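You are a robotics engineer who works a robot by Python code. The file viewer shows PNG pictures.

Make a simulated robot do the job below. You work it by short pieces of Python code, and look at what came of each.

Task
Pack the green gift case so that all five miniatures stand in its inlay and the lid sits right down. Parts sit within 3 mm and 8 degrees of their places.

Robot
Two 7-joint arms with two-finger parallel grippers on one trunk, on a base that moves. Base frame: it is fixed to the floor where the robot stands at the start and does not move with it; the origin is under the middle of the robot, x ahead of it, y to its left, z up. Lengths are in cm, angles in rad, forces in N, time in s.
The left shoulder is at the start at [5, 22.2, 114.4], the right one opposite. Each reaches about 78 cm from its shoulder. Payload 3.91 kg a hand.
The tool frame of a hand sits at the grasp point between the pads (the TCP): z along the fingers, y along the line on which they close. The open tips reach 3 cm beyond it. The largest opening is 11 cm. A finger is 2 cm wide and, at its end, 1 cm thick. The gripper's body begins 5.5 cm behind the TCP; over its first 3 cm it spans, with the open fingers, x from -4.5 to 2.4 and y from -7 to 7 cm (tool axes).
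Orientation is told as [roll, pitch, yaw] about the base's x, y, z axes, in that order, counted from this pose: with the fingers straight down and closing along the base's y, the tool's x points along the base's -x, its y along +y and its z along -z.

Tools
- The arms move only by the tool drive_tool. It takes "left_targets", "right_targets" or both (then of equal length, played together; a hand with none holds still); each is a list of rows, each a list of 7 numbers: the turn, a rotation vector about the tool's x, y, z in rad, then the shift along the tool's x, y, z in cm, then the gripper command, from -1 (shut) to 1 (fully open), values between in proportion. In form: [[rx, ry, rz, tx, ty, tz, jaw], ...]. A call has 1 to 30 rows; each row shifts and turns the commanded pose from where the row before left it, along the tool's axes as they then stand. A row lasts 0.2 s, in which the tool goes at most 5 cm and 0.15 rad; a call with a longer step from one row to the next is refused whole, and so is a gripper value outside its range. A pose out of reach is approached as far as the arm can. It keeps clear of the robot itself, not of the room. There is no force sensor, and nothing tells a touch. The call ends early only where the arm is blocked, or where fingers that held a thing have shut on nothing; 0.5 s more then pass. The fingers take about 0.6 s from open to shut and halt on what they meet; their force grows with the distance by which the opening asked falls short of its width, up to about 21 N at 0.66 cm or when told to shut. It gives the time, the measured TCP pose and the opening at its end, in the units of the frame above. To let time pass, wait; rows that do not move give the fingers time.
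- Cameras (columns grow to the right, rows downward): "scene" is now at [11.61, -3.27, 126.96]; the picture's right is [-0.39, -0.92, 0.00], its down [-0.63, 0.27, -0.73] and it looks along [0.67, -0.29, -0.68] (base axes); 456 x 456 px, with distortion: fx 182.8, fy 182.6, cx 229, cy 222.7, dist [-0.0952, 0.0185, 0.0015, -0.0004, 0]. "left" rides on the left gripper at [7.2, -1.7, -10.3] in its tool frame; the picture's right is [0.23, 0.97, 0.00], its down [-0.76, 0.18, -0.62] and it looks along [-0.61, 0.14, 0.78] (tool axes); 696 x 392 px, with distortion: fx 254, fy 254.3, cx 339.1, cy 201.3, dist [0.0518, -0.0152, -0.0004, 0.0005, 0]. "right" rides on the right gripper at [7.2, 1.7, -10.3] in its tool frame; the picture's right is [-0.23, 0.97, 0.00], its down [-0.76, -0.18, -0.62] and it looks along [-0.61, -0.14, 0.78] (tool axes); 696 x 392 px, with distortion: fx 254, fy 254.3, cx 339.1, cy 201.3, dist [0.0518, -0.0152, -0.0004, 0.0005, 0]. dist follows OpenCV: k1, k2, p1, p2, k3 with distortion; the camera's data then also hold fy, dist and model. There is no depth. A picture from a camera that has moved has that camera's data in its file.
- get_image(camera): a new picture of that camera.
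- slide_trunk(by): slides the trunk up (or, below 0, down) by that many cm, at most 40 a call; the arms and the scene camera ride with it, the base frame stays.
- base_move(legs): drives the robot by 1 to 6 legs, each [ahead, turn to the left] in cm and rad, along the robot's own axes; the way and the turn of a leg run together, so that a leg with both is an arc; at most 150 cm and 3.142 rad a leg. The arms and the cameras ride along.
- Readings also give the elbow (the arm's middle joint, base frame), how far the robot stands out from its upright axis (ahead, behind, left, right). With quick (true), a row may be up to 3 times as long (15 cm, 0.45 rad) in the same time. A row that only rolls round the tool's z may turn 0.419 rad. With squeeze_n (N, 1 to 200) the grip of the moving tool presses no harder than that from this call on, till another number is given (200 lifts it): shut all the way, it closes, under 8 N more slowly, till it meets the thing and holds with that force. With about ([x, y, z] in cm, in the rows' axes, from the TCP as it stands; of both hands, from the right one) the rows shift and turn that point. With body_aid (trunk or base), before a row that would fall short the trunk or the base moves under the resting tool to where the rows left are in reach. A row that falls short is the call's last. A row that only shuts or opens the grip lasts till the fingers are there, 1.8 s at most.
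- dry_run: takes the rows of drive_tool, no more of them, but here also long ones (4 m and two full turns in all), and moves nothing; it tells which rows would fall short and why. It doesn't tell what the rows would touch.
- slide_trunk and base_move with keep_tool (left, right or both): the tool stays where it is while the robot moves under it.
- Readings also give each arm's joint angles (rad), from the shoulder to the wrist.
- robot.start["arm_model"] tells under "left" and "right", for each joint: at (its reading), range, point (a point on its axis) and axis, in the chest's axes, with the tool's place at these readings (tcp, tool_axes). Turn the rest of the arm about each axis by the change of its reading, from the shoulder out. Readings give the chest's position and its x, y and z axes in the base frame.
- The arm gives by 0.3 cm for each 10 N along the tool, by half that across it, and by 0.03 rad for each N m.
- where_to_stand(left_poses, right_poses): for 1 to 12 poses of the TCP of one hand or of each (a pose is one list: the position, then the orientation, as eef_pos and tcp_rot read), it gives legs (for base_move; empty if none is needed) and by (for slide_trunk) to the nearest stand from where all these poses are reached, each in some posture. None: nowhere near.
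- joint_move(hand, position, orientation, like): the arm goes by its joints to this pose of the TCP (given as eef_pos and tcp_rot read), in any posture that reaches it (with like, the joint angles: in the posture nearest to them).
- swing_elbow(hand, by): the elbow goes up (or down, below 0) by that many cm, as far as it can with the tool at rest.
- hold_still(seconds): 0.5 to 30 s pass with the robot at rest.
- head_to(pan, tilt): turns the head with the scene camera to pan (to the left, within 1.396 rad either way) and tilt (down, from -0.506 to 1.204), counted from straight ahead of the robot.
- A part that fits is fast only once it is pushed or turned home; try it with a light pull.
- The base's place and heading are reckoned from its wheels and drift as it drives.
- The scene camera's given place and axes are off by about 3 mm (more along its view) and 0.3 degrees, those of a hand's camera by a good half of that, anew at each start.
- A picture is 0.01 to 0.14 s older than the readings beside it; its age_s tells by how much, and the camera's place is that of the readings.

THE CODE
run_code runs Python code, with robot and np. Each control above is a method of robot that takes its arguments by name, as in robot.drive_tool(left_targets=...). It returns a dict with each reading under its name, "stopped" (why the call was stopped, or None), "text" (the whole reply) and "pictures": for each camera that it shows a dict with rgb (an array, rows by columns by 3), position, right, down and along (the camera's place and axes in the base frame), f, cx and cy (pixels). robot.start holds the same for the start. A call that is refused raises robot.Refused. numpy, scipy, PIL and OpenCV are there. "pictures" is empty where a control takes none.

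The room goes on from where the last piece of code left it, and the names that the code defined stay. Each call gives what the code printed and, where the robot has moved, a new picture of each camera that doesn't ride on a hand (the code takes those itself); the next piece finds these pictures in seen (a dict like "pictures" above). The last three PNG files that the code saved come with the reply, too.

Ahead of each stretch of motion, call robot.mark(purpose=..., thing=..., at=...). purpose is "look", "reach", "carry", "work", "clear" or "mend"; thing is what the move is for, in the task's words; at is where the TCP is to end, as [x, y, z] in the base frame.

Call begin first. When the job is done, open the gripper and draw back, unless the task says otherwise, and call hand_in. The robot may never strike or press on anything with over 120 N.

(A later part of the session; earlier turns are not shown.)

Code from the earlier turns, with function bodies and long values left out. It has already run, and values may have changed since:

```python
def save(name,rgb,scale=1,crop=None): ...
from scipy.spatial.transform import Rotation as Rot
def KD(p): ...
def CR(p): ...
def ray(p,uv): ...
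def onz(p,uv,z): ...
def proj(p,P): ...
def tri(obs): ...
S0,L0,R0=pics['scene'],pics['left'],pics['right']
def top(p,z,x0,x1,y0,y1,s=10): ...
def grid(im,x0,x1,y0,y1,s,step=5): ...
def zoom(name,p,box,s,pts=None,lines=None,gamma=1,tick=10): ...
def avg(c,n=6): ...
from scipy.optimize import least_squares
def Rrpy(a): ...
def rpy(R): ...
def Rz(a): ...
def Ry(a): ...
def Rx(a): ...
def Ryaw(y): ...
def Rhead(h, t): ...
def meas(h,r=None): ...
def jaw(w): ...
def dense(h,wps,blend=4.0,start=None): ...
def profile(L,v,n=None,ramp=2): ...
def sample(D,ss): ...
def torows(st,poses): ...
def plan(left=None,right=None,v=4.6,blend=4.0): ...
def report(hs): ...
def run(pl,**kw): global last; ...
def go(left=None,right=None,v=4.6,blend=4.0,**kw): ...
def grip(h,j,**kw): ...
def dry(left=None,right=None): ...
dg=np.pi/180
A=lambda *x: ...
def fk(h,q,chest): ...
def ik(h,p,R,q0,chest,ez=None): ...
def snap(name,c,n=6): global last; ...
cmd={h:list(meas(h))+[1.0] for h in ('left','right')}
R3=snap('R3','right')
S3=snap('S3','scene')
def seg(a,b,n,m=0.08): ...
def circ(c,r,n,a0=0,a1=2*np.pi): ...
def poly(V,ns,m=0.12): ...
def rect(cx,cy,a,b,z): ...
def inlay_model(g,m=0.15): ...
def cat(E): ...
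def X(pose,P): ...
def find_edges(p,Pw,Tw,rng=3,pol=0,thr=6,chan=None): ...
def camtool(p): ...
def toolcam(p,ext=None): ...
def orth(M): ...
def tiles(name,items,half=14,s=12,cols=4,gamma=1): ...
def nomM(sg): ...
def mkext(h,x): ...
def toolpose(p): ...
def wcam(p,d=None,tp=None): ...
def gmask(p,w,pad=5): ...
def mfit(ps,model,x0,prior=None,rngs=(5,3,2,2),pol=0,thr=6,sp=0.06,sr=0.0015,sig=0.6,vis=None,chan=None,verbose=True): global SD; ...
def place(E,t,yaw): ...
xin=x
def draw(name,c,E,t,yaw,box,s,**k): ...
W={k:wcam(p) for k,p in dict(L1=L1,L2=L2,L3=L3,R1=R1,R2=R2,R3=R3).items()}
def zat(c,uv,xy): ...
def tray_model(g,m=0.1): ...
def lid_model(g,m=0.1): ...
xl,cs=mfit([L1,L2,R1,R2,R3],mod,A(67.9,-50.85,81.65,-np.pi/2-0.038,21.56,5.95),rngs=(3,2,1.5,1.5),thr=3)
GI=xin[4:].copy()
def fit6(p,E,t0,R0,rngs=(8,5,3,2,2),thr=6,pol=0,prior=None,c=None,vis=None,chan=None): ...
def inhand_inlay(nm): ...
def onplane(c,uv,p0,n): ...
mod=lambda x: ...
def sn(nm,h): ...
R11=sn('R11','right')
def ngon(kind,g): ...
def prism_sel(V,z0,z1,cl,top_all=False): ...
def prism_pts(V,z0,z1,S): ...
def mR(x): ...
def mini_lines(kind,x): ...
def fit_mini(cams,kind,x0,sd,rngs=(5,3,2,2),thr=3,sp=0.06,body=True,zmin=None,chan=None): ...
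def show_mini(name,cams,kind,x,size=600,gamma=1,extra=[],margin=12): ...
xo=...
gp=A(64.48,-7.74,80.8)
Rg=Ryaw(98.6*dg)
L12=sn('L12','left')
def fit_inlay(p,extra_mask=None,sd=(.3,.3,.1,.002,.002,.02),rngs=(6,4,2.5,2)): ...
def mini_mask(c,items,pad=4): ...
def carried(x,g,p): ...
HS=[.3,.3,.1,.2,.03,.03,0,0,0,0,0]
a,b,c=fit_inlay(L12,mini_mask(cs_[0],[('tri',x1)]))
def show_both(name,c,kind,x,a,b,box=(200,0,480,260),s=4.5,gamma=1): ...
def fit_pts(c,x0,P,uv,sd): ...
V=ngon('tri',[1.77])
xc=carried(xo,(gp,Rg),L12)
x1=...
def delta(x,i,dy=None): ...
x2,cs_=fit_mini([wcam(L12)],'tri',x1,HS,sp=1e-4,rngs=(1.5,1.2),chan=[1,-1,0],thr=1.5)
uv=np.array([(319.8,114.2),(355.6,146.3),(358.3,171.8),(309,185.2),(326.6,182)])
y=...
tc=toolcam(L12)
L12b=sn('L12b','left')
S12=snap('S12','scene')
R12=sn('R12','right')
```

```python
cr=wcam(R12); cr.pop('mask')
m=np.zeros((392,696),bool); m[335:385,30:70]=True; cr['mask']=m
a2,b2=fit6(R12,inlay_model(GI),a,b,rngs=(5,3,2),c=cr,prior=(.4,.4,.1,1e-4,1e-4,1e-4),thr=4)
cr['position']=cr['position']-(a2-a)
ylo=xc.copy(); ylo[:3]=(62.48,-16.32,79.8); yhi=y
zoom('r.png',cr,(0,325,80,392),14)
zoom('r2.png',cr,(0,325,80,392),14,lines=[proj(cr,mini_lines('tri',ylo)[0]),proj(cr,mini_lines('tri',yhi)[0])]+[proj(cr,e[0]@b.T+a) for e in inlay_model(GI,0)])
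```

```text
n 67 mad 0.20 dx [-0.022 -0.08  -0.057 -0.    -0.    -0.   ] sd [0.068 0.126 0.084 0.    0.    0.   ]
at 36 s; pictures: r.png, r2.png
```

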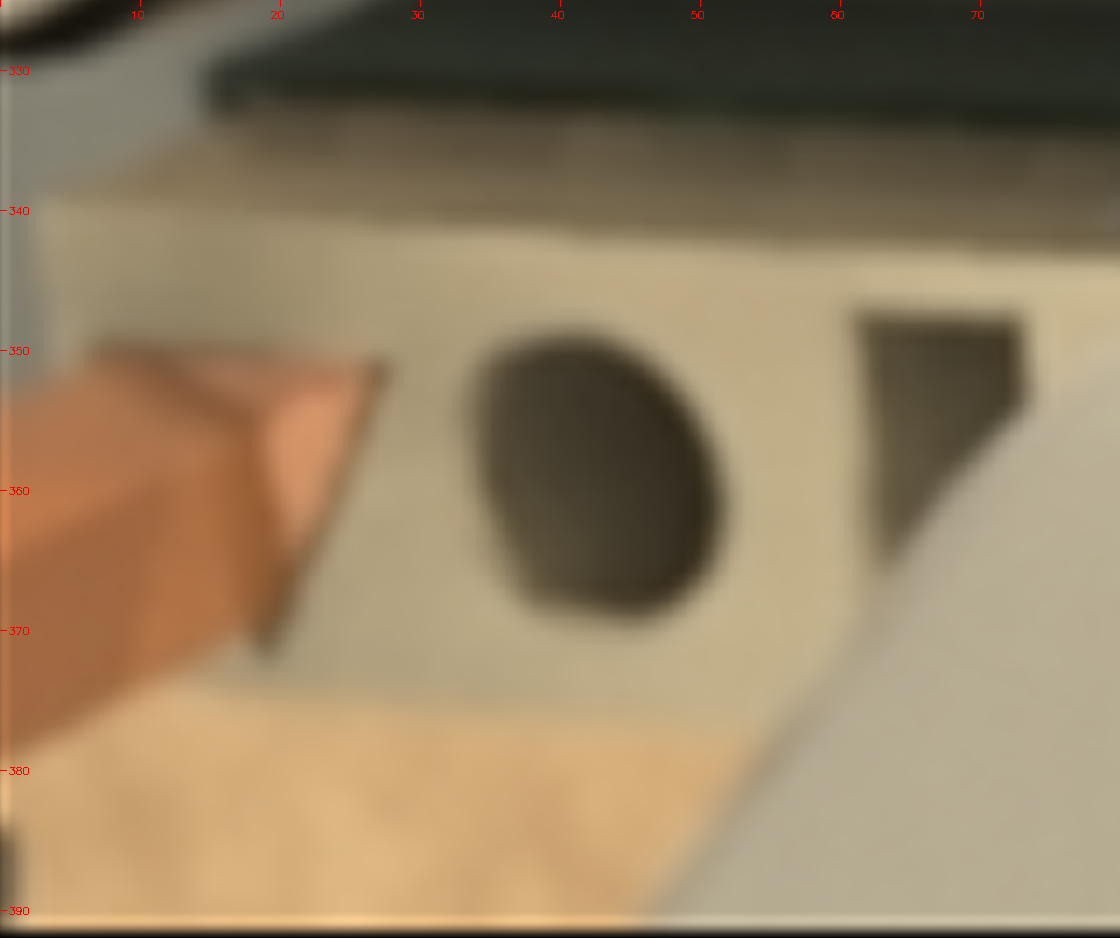

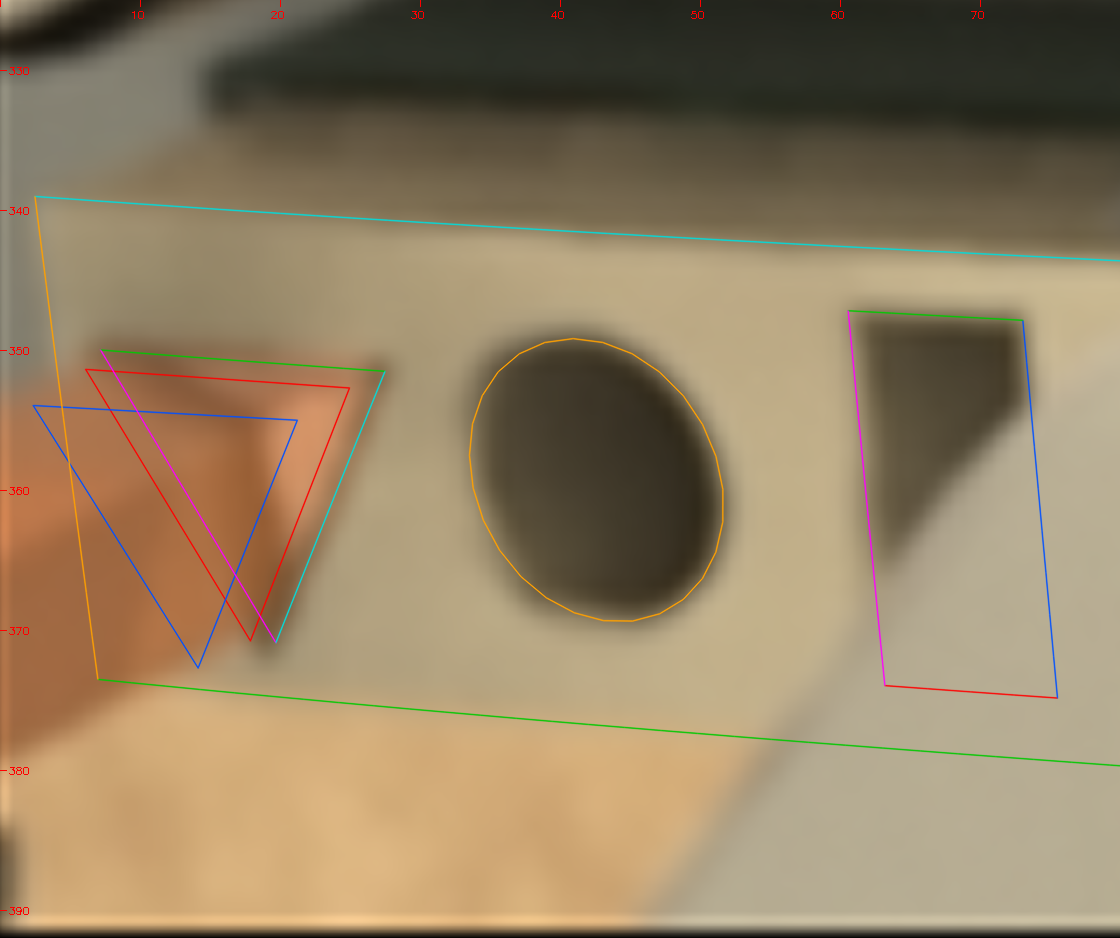

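```python
p0,Rc,_=cmd['left']
go(left=[[p0+A(0,0,-1.55),Rc,-1]],v=0.7)
L13=sn('L13','left'); R13=sn('R13','right')
zoom('l.png',L13,(295,100,385,200),11,gamma=0.7)
zoom('r.png',R13,(0,325,80,392),10)
```

```text
left at [ 62.17 -16.4   83.75] [-0.002, 0.0, 1.591] err [ 0.08 -0.03  0.1 ] [ 0.    -0.002  0.003] w 2.66 q [1.18, 1.117, -1.71, 2.457, -2.068, 1.405, -0.162] elb [55.02, 11.17, 108.75]
t 36.9 chest [36.74, -37.16, 114.45] stopped None
at 37 s; pictures: scene, l.png, r.png
```

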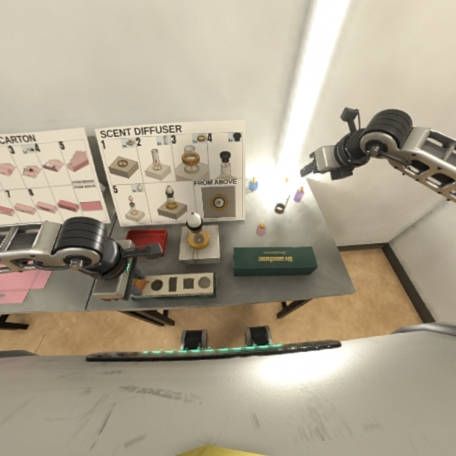

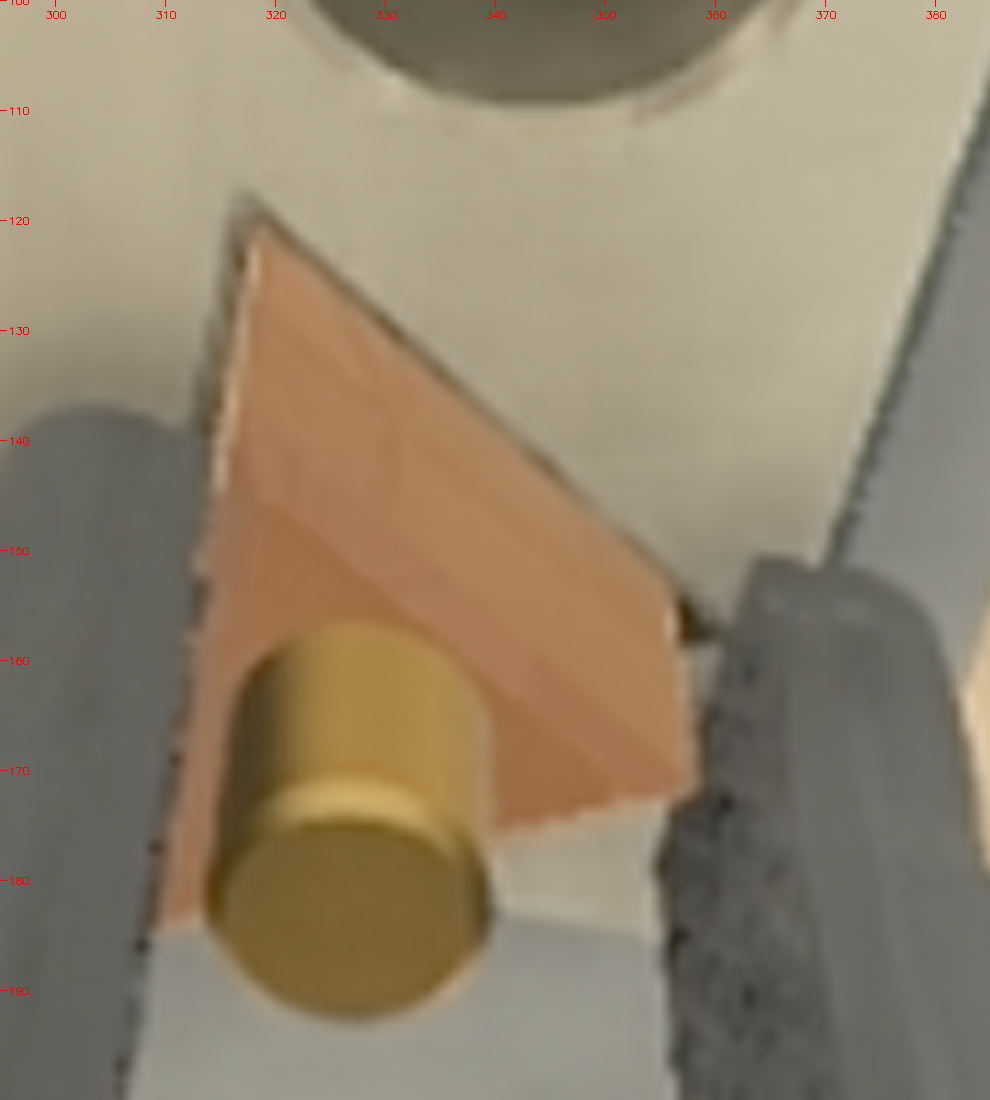

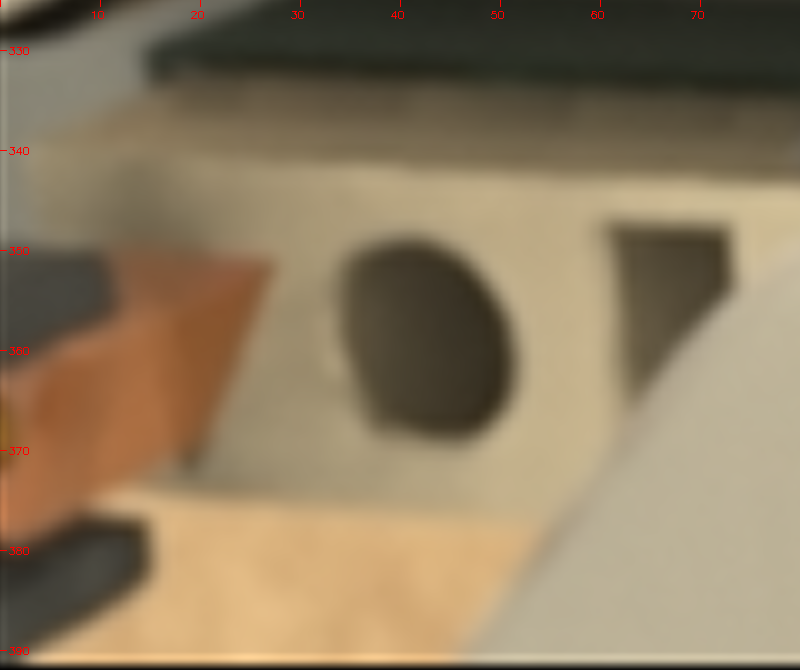

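```python
p0,Rc,_=cmd['left']
robot.mark(purpose="work",thing="the orange miniature",at=list(p0+A(0,0,-0.3)))
go(left=[[p0+A(0,0,-0.3),Rc,-1]],v=0.7)
L14=sn('L14','left')
zoom('l0.png',L14,(295,100,385,200),7,gamma=0.7)
wl=[[A(62.1,-16.3,90.5),Rc,jaw(4)],[A(60.5,2,90.5),Ryaw(-10*dg),jaw(4)]]
dry(left=wl)
```

```text
left at [ 62.17 -16.4   83.73] [-0.004, 0.0, 1.591] err [ 0.08 -0.03  0.38] [ 0.    -0.004  0.003] w 2.66 q [1.178, 1.117, -1.71, 2.456, -2.072, 1.403, -0.164] elb [55.4, 11.1, 108.47]
t 37.3 chest [36.8, -37.13, 114.48] stopped None
left hand would fall short: row 1, 2 (row 1: joint 4 at its end (1 is at the shoulder); short by 3.2 cm and 0.0 rad; another posture of the arm reaches the last pose; with body_aid the robot looks for a place from which the rows are in reach)
at 37 s; pictures: scene, l0.png
```

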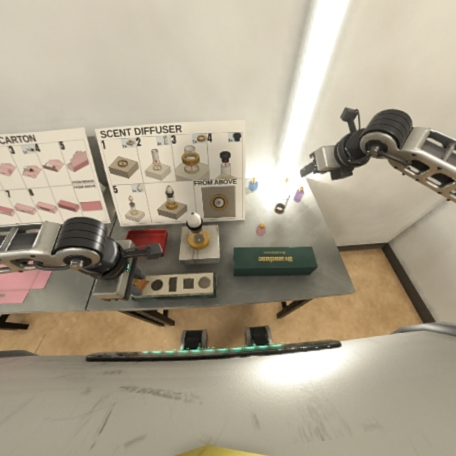

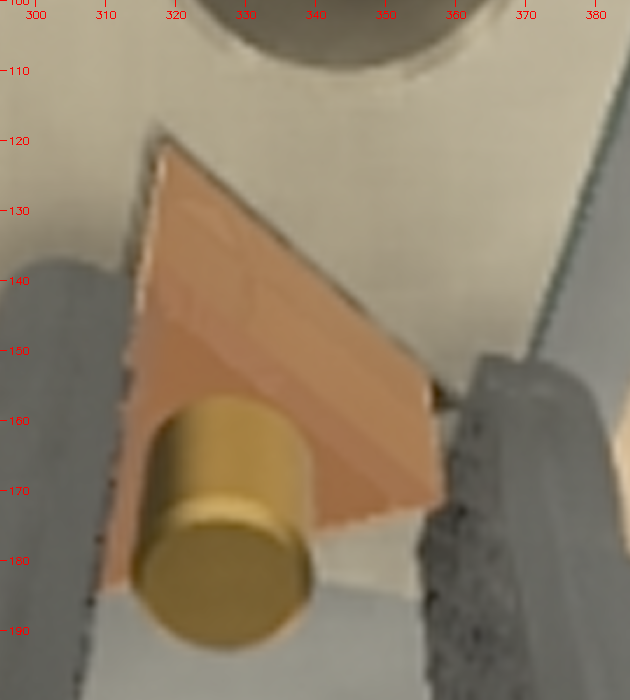

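```python
wl=[[A(62.3,-11.5,85.3),Rc,jaw(4.2)],[A(62.3,-4,88),Ryaw(45*dg),jaw(4.2)],[A(61,2,90.5),Ryaw(-10*dg),jaw(4.2)]]
def okdry(**k):
    a_={h+'_targets':torows(cmd[h],[[np.array(w[0],float),w[1],w[2]] for w in ws]) for h,ws in k.items()}
    t=robot.dry_run(**a_)['text']; print(t); return 'every row' in t
assert okdry(left=wl)
def release(h,p1,w,wps,v=4.6,blend=4):
    Rc=cmd[h][1]; pl=[[p1,Rc,-1],[p1,Rc,jaw(w)]]
    st=cmd[h]; cmd[h]=pl[-1]; pl+=plan(**{h:wps},v=v,blend=blend)[h]; cmd[h]=st
    return run({h:pl})
robot.mark(purpose="clear",thing="the orange miniature",at=[61,2,90.5])
release('left',p0+A(0.03,0,0.1),4.2,wl)
L15=sn('L15','left'); R15=sn('R15','right'); S15=snap('S15','scene')
zoom('l.png',L15,(0,0,696,300),2,tick=20)
zoom('r.png',R15,(200,20,420,200),6,gamma=2)
```

```text
every row is in reach
left at [60.84  1.94 90.57] [-0.002, -0.006, -0.17] err [-0.16 -0.06  0.07] [-0.003 -0.006  0.005] w 4.14 q [1.3, 1.848, -1.552, 2.363, -1.691, 1.346, -2.791] elb [35.65, 14.37, 115.83]
t 41.6 chest [36.84, -37.08, 114.4] stopped None
at 42 s; pictures: scene, l.png, r.png
```

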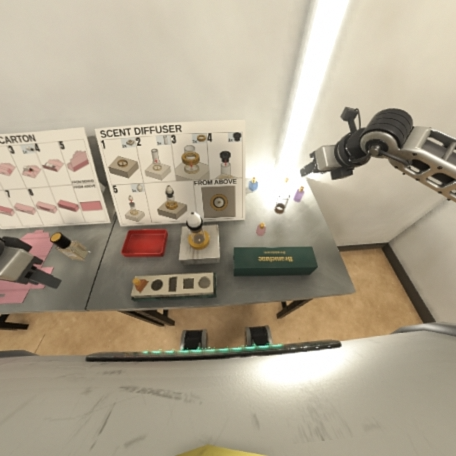

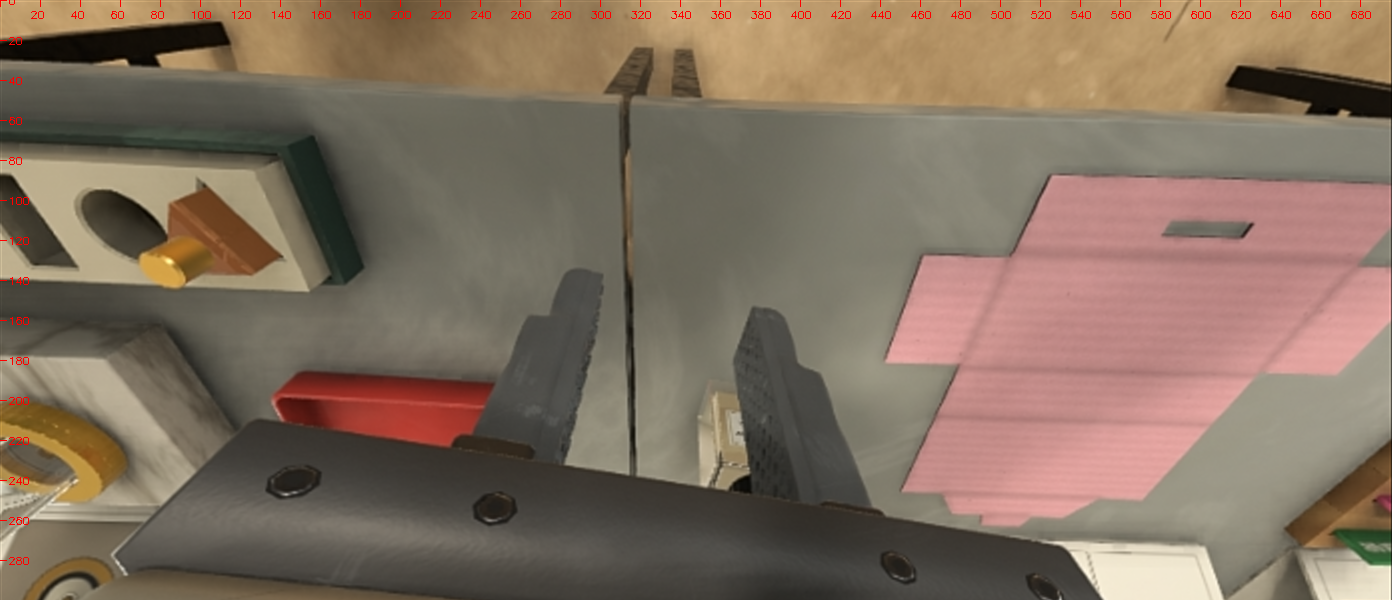

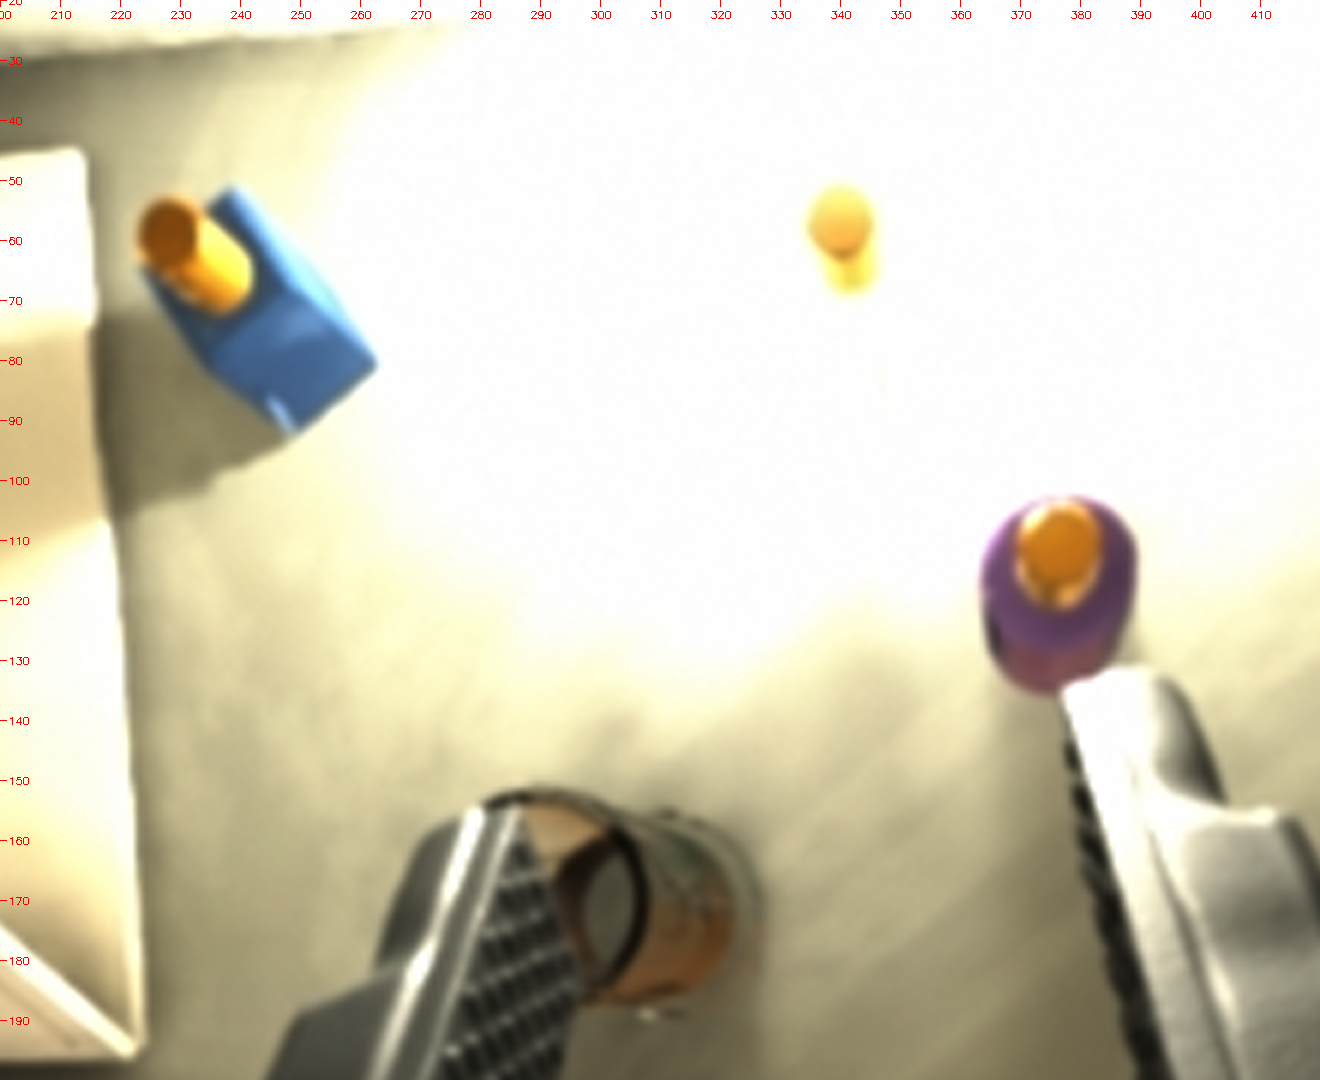

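```python
ZT=75.9
cr=wcam(R15)
for k,uv in dict(board_near=(223,196),base_far=(213.5,44.3),tab_back=(230,27.5),tab_back2=(130,38),tab_corner=(439.5,3),tab_right=(438.5,120),glass=(312,171)).items(): print(k,onz(cr,uv,ZT))
# scene camera correction from lid and inlay edges
def scam(p,x):
    q=dict(p); q['position']=p['position']+x[:3]; q['right'],q['down'],q['along']=(Rot.from_rotvec(x[3:]).as_matrix()@CR(p)).T; return q
sets=[(S15,[place(lid_model(xl[4:]),xl[:3],xl[3]),place(inlay_model(GI)[4:12]+inlay_model(GI)[15:],A(62.63,-24.3,79.65),-1.553)]),(S3,[place(inlay_model(GI),xin[:3],xin[3])])]
xs=np.zeros(6)
for rng in (3,2,1.5,1.5):
    ob=[(p,P,*find_edges(scam(p,xs),P,T_,rng,0,5)) for p,ms in sets for P,T_ in ms]
    f=lambda x:np.r_[np.concatenate([((proj(scam(p,x),P)-q)*n).sum(1)[ok] for p,P,q,n,ok in ob])/.5,x[:3]/.4,x[3:]/.006]
    s=least_squares(f,xs,loss='soft_l1',x_scale='jac'); xs=s.x
print(xs,np.median(np.abs(s.fun))*.5)
cS=scam(S15,xs)
zoom('s.png',cS,(235,150,325,240),12,gamma=2.5)
zoom('r.png',R3,(400,150,500,235),10,gamma=2)
im=np.mean([np.asarray(p['rgb']) for p in (R11,R12,R13,R15)],0)
print(im[60:100:4,320:365:4].min(2).round())
zoom('r2.png',np.clip((im-245)*25,0,255),(290,20,390,120),9)
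```

```text
board_near [ 84.521 -44.772  75.9  ]
base_far [103.98  -44.576  75.9  ]
tab_back [105.834 -46.921  75.9  ]
tab_back2 [105.381 -32.977  75.9  ]
tab_corner [106.419 -72.347  75.9  ]
tab_right [ 93.561 -72.699  75.9  ]
glass [ 87.771 -57.162  75.9  ]
[ 0.204 -0.573  0.138  0.001  0.003 -0.003] 0.10144484765723005
[[254. 255. 255. 254. 174. 137. 158. 254. 255. 254. 255. 255.]
 [255. 255. 255. 255. 243. 152. 172. 252. 255. 255. 254. 254.]
 [255. 255. 255. 255. 254. 197. 214. 254. 255. 255. 255. 254.]
 [254. 255. 254. 255. 255. 254. 255. 255. 254. 254. 254. 254.]
 [255. 255. 255. 255. 255. 255. 254. 255. 255. 255. 254. 255.]
 [254. 255. 254. 255. 255. 255. 255. 254. 255. 254. 255. 255.]
 [255. 254. 254. 255. 254. 255. 255. 253. 255. 255. 255. 255.]
 [255. 254. 254. 254. 255. 255. 255. 253. 255. 255. 255. 255.]
 [255. 255. 255. 255. 255. 255. 254. 254. 255. 255. 255. 255.]
 [255. 254. 255. 254. 255. 255. 254. 255. 255. 254. 255. 255.]]
at 42 s; pictures: s.png, r.png, r2.png
```

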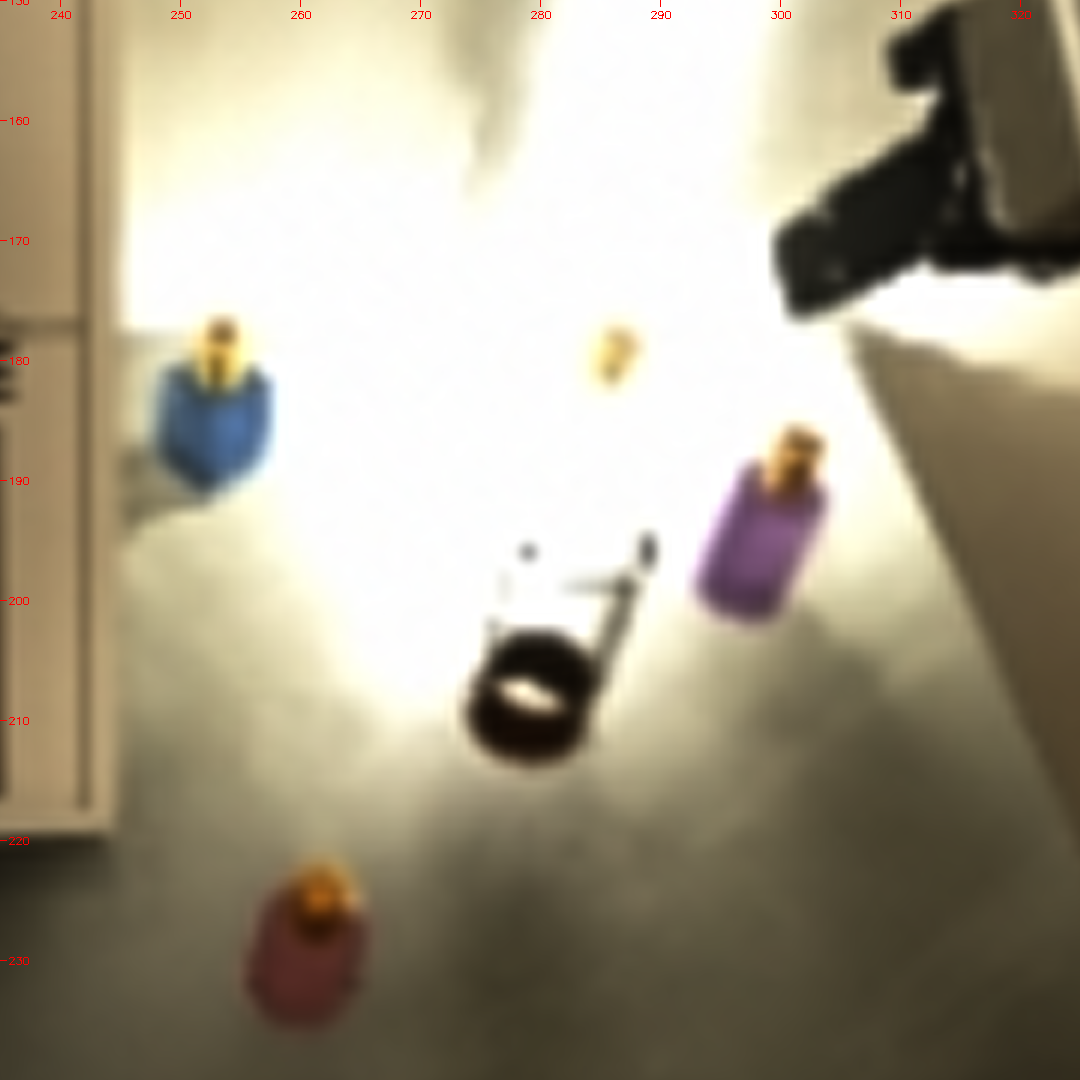

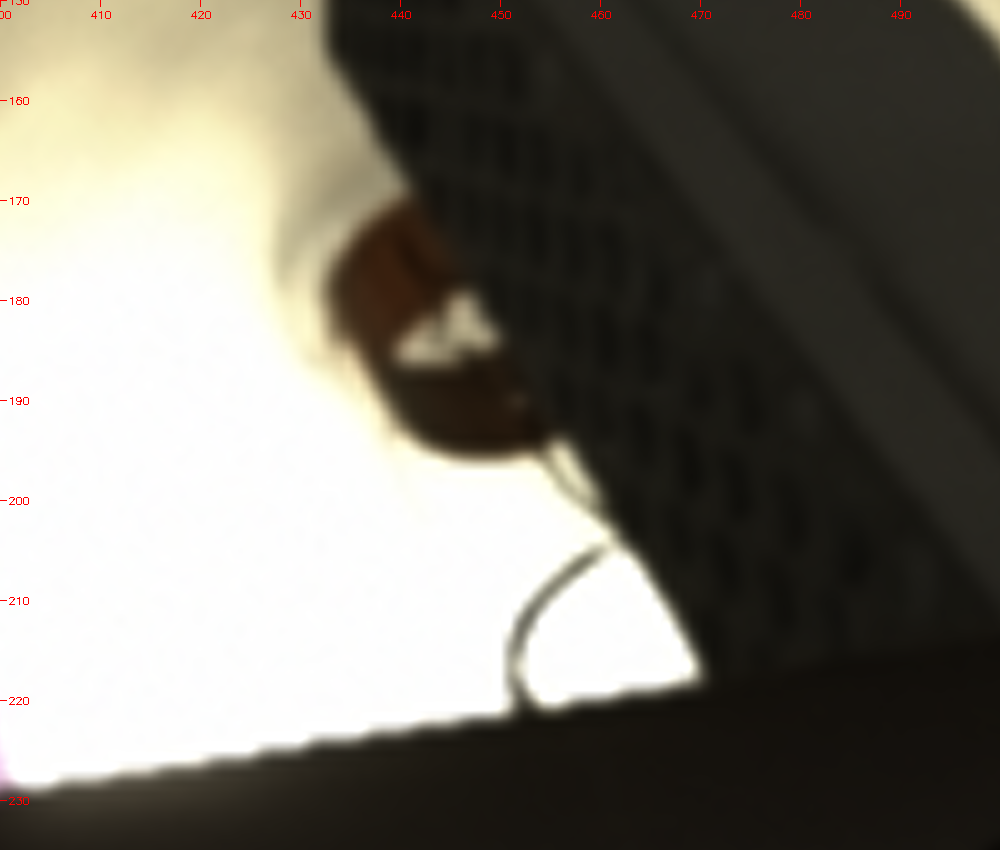

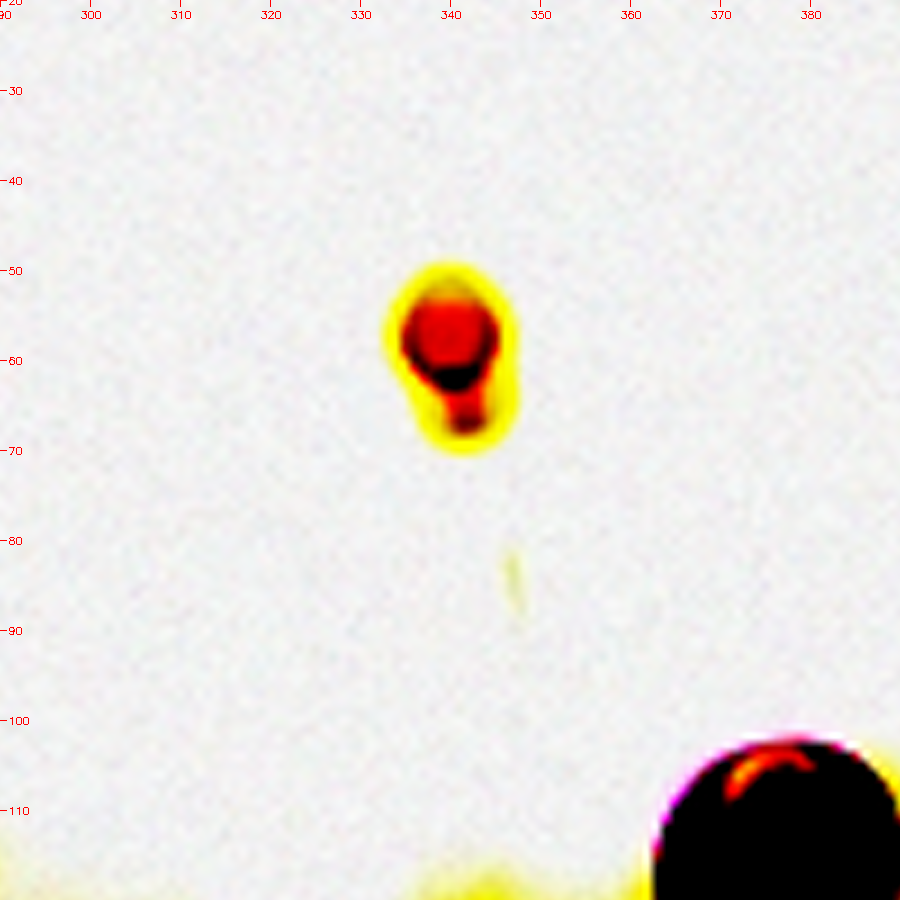

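```python
for k,(u,v) in dict(purple=((376.5,110.3),(301.6,186.8)),blue=((228.2,58.6),(253.5,177.6)),white=((340,56.8),(286.6,178.4)),glass=((289,169.5),(283.8,195.5))).items():
    print(k,*tri([(cr,u),(cS,v)]))
print('white edge',onz(cr,(348,88.5),ZT),onz(cr,(346.5,79),ZT+3.4))
print('board edge',*tri([(cr,(0,10)),(cr,(0,10.1))])) if 0 else None
for uv in ((100,93),(0,8),(30,34)): print('board',onplane(cr,uv,A(0,-44.7,0),A(0,1,0)))
print('board top',onplane(cS,(244.5,119.5),A(0,-44.7,0),A(0,1,0)),*tri([(cS,(244.5,119.5)),(scam(S0,xs),(234.5,126.5))]))
c3=W['R3']
xp,cs_=fit_mini([cr,cS],'round',[93.7,-65.9,ZT,0,0,0,1.3,0,4.7,0.66,6.3],[1,1,.05,0,0,0,.2,0,.4,.03,.4],rngs=(4,3,2,1.5))
show_mini('p.png',cs_,'round',xp,400,margin=6)
xb,cs_=fit_mini([cr,cS],'box',[99.7,-49.4,ZT,40*dg,0,0,2.4,2.4,3.4,0.66,5.0],[1,1,.05,.5,0,0,.1,.1,.1,.03,.1],rngs=(4,3,2,1.5))
show_mini('b.png',cs_,'box',xb,400,margin=6); print(xb[3]/dg)
xk,cs_=fit_mini([W['R3'],W['R1'],W['L1'],W['L2']],'round',[79.3,-49.4,ZT,0,0,0,1.3,0,2.8,0.66,4.4],[1,1,.1,0,0,0,.2,0,.4,.03,.4],rngs=(3,2,1.5))
show_mini('k.png',cs_[:3],'round',xk,300,margin=6)
```

```text
purple [ 93.406 -65.319  81.939] [0.03, 0.03]
blue [ 99.677 -49.337  81.023] [0.01, 0.01]
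white [ 99.153 -61.576  80.862] [0.08, 0.08]
glass [ 87.472 -56.937  84.172] [0.15, 0.15]
white edge [ 97.799 -61.896  75.9  ] [ 97.604 -62.041  79.3  ]
board [ 92.983 -44.7    90.728]
board [ 95.819 -44.7    95.78 ]
board [ 95.105 -44.7    94.513]
board top [ 99.89  -44.7   102.106] [ 99.786 -44.833 101.825] [0.33, 0.33]
   [(59, 0.23), (58, 0.17)] 
   x [ 93.28  -65.365  75.9    -0.      0.     -0.      1.359  -0.      4.41
   0.644   5.911] 
   sd [0.063 0.05  0.047 0.    0.    0.    0.019 0.    0.172 0.016 0.096] cam [-0.006 -0.013 -0.009  0.008  0.011  0.009]
   [(53, 0.19), (60, 0.12)] 
   x [ 99.512 -49.349  75.897   0.608   0.      0.      2.403   2.348   3.418
   0.647   5.033] 
   sd [0.063 0.052 0.046 0.024 0.    0.    0.054 0.038 0.074 0.02  0.052] cam [-0.018 -0.008 -0.016  0.019  0.008  0.02 ]
34.82205435177796
   [(68, 0.19), (67, 0.17), (69, 0.12), (69, 0.21)] 
   x [ 79.344 -49.4    75.953  -0.     -0.     -0.      1.368   0.      2.62
   0.602   4.418] 
   sd [0.043 0.034 0.064 0.    0.    0.    0.01  0.    0.056 0.013 0.038] cam [ 0.027 -0.006 -0.001  0.021 -0.028  0.015 -0.008  0.008 -0.021 -0.04
  0.025 -0.012]
at 42 s; pictures: p.png, b.png, k.png
```

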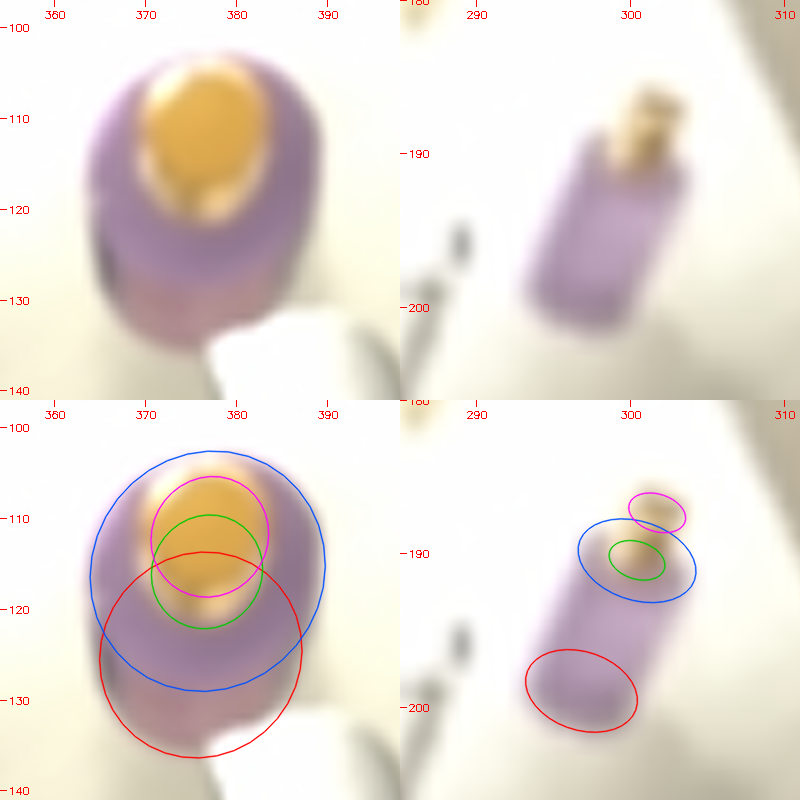

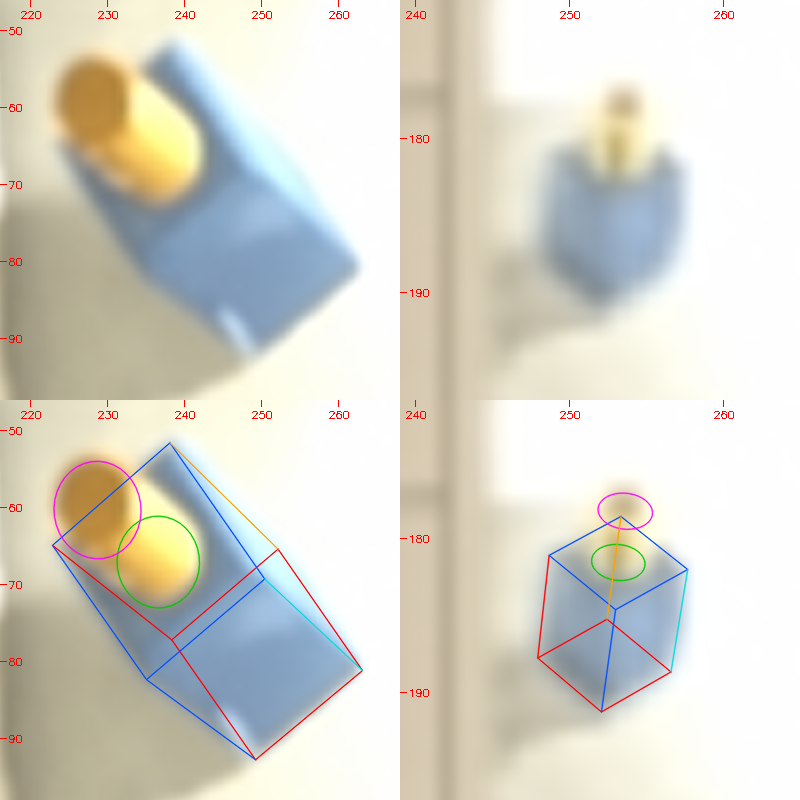

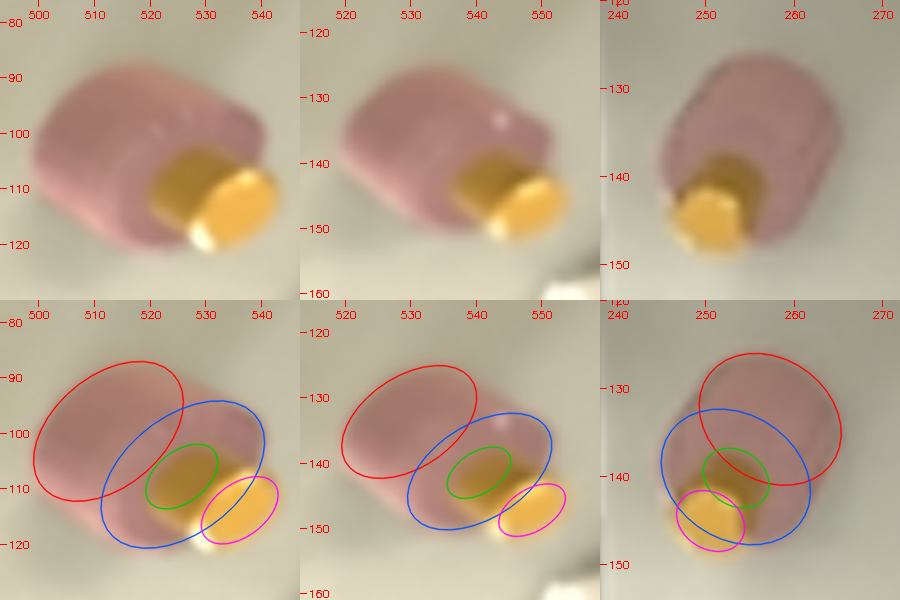

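```python
def grasp_pose(x,head,tilt,fwd=0.5,deep=1.65):
    f_=A(np.cos(head),np.sin(head),0)
    p=A(x[0],x[1],x[2]+x[8]-deep+2.95*np.cos(tilt)+np.sin(tilt))-f_*(2.95*np.sin(tilt)-np.cos(tilt)+fwd)
    return p,Rhead(head,tilt)
xp[6],xp[8],xp[10]=1.35,4.4,6.0
gp,Rg=grasp_pose(xp,20*dg,20*dg,0.7); print(gp)
robot.mark(purpose="reach",thing="the purple miniature",at=list(gp))
wr=[[gp+A(-1.2,-0.4,5.5),Rg,jaw(4.6)]]
assert okdry(right=wr+[[gp,Rg,0]])
go(right=wr)
R16=sn('R16','right'); S16=snap('S16','scene')
xp,cs_=fit_mini([wcam(R16),cr,cS],'round',xp,[1,1,.05,0,0,0,.05,0,.3,.03,.3],rngs=(4,3,2,1.5))
show_mini('p.png',cs_[:1],'round',xp,500,margin=6)
zoom('r.png',R16,(0,0,696,300),2,gamma=2,tick=20)
zoom('s.png',S16,(220,60,400,240),6,gamma=1.5)
```

```text
[ 92.557 -65.628  81.764]
every row is in reach
right at [ 91.17 -65.92  87.32] [0.0, 0.347, -2.793] err [-0.187  0.108  0.056] [-0.001  0.002 -0.   ] w 4.52 q [1.049, 0.916, -1.119, 1.536, -1.951, 1.243, 0.216] elb [59.28, -81.74, 105.29]
t 43.2 chest [36.84, -37.08, 114.4] stopped None
   [(67, 0.26), (59, 0.21), (59, 0.18)] 
   x [ 93.251 -65.351  75.911   0.      0.      0.      1.356   0.      4.411
   0.626   5.93 ] 
   sd [0.042 0.038 0.046 0.    0.    0.    0.013 0.    0.129 0.009 0.085] cam [ 0.029 -0.019  0.004 -0.033  0.003 -0.022  0.004  0.016  0.003]
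at 43 s; pictures: scene, p.png, r.png, s.png
```

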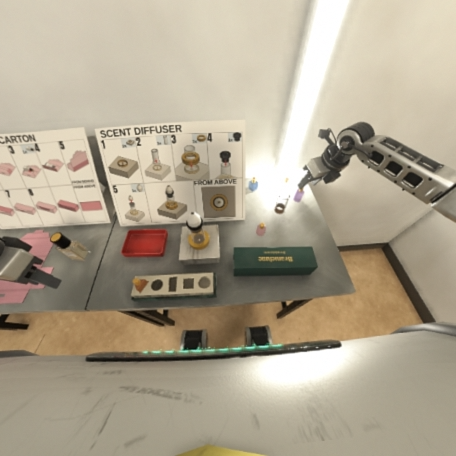

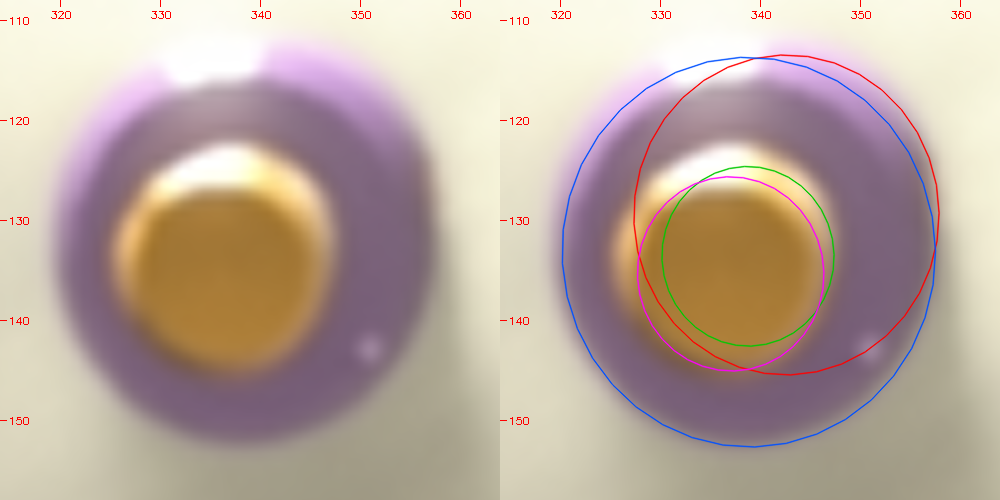

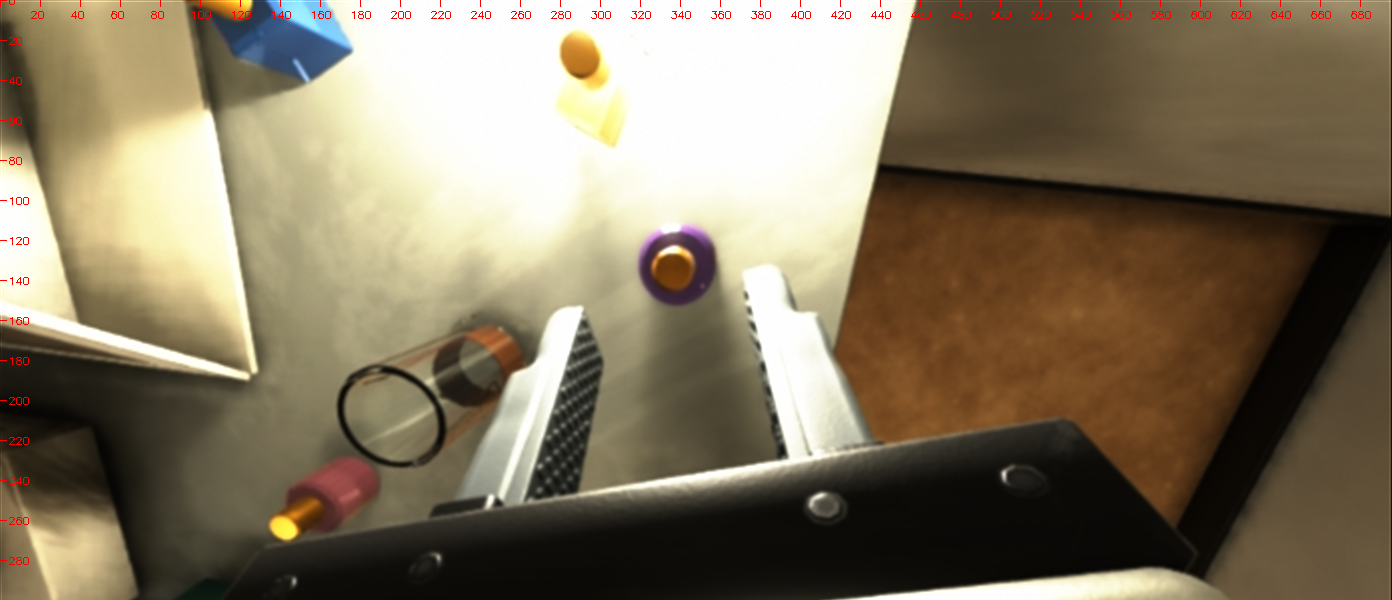

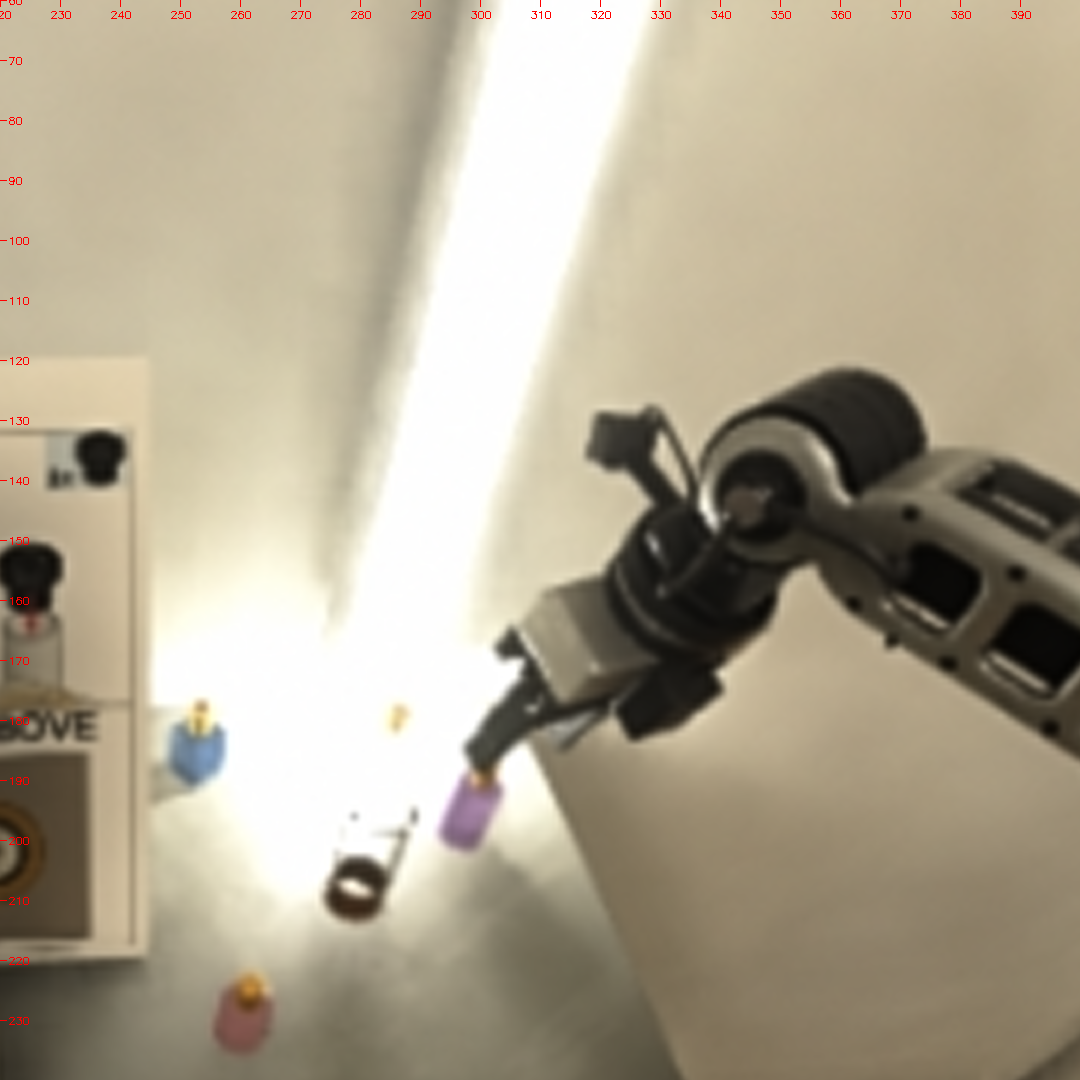

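```python
t,R=toolpose(R16); cS16=scam(S16,xs)
for uv in ((326,183.5),(340.5,175),(323,177),(318,136),(319,129),(329,128),(314,185),(303,168)):
    print(uv,R.T@(onplane(cS16,uv,t,R[:,1])-t))
print('glass top',*tri([(cr,(289,169.5)),(wcam(R16),(195.5,208))]))
xp[:2]=(93.3,-65.33)
gp,Rg=grasp_pose(xp,20*dg,20*dg,0.7)
go(right=[[gp,Rg,jaw(4.6)]],v=3)
R17=sn('R17','right')
def shut(h):
    return run({h:[[cmd[h][0],cmd[h][1],-1]]*2})
shut('right')
R18=sn('R18','right')
zoom('r.png',R17,(150,0,500,260),3,gamma=2,tick=20)
x1,cs_=fit_mini([wcam(R18)],'round',xp,[.3,.3,.03,0,.005,.005,.02,0,.1,.03,.1],sp=1e-4)
show_mini('p.png',cs_[:1],'round',x1,600,margin=12)
zoom('y.png',R16,(260,0,340,90),10,gamma=5)
```

```text
(326, 183.5) [-4.222 -0.    -4.735]
(340.5, 175) [ -4.849  -0.    -10.499]
(323, 177) [-2.135 -0.    -4.954]
(318, 136) [  7.737  -0.    -10.835]
(319, 129) [  8.848  -0.    -12.304]
(329, 128) [  6.669   0.    -14.939]
(314, 185) [-2.195 -0.    -0.134]
(303, 168) [ 4.656 -0.     0.52 ]
glass top [ 87.54  -56.903  84.307] [0.04, 0.04]
right at [ 92.65 -65.54  81.78] [0.0, 0.347, -2.795] err [ 0.073  0.053 -0.006] [-0.001  0.002 -0.002] w 4.52 q [0.986, 0.829, -1.15, 1.386, -1.997, 1.129, 0.166] elb [60.47, -79.93, 102.98]
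t 44.4 chest [36.85, -37.08, 114.4] stopped None
right at [ 92.6  -65.49  81.82] [0.0, 0.347, -2.795] err [0.023 0.103 0.034] [-0.001  0.002 -0.002] w 2.65 q [0.986, 0.831, -1.148, 1.391, -1.997, 1.129, 0.168] elb [60.4, -79.96, 103.49]
t 45.2 chest [36.84, -37.08, 114.4] stopped None
   [(39, 0.19)] 
   x [ 93.323 -65.162  75.92   -0.      0.005  -0.001   1.385   0.      4.415
   0.688   5.996] 
   sd [0.019 0.021 0.03  0.    0.004 0.004 0.012 0.    0.073 0.009 0.076] cam [-0. -0. -0.]
at 45 s; pictures: scene, r.png, p.png, y.png
```

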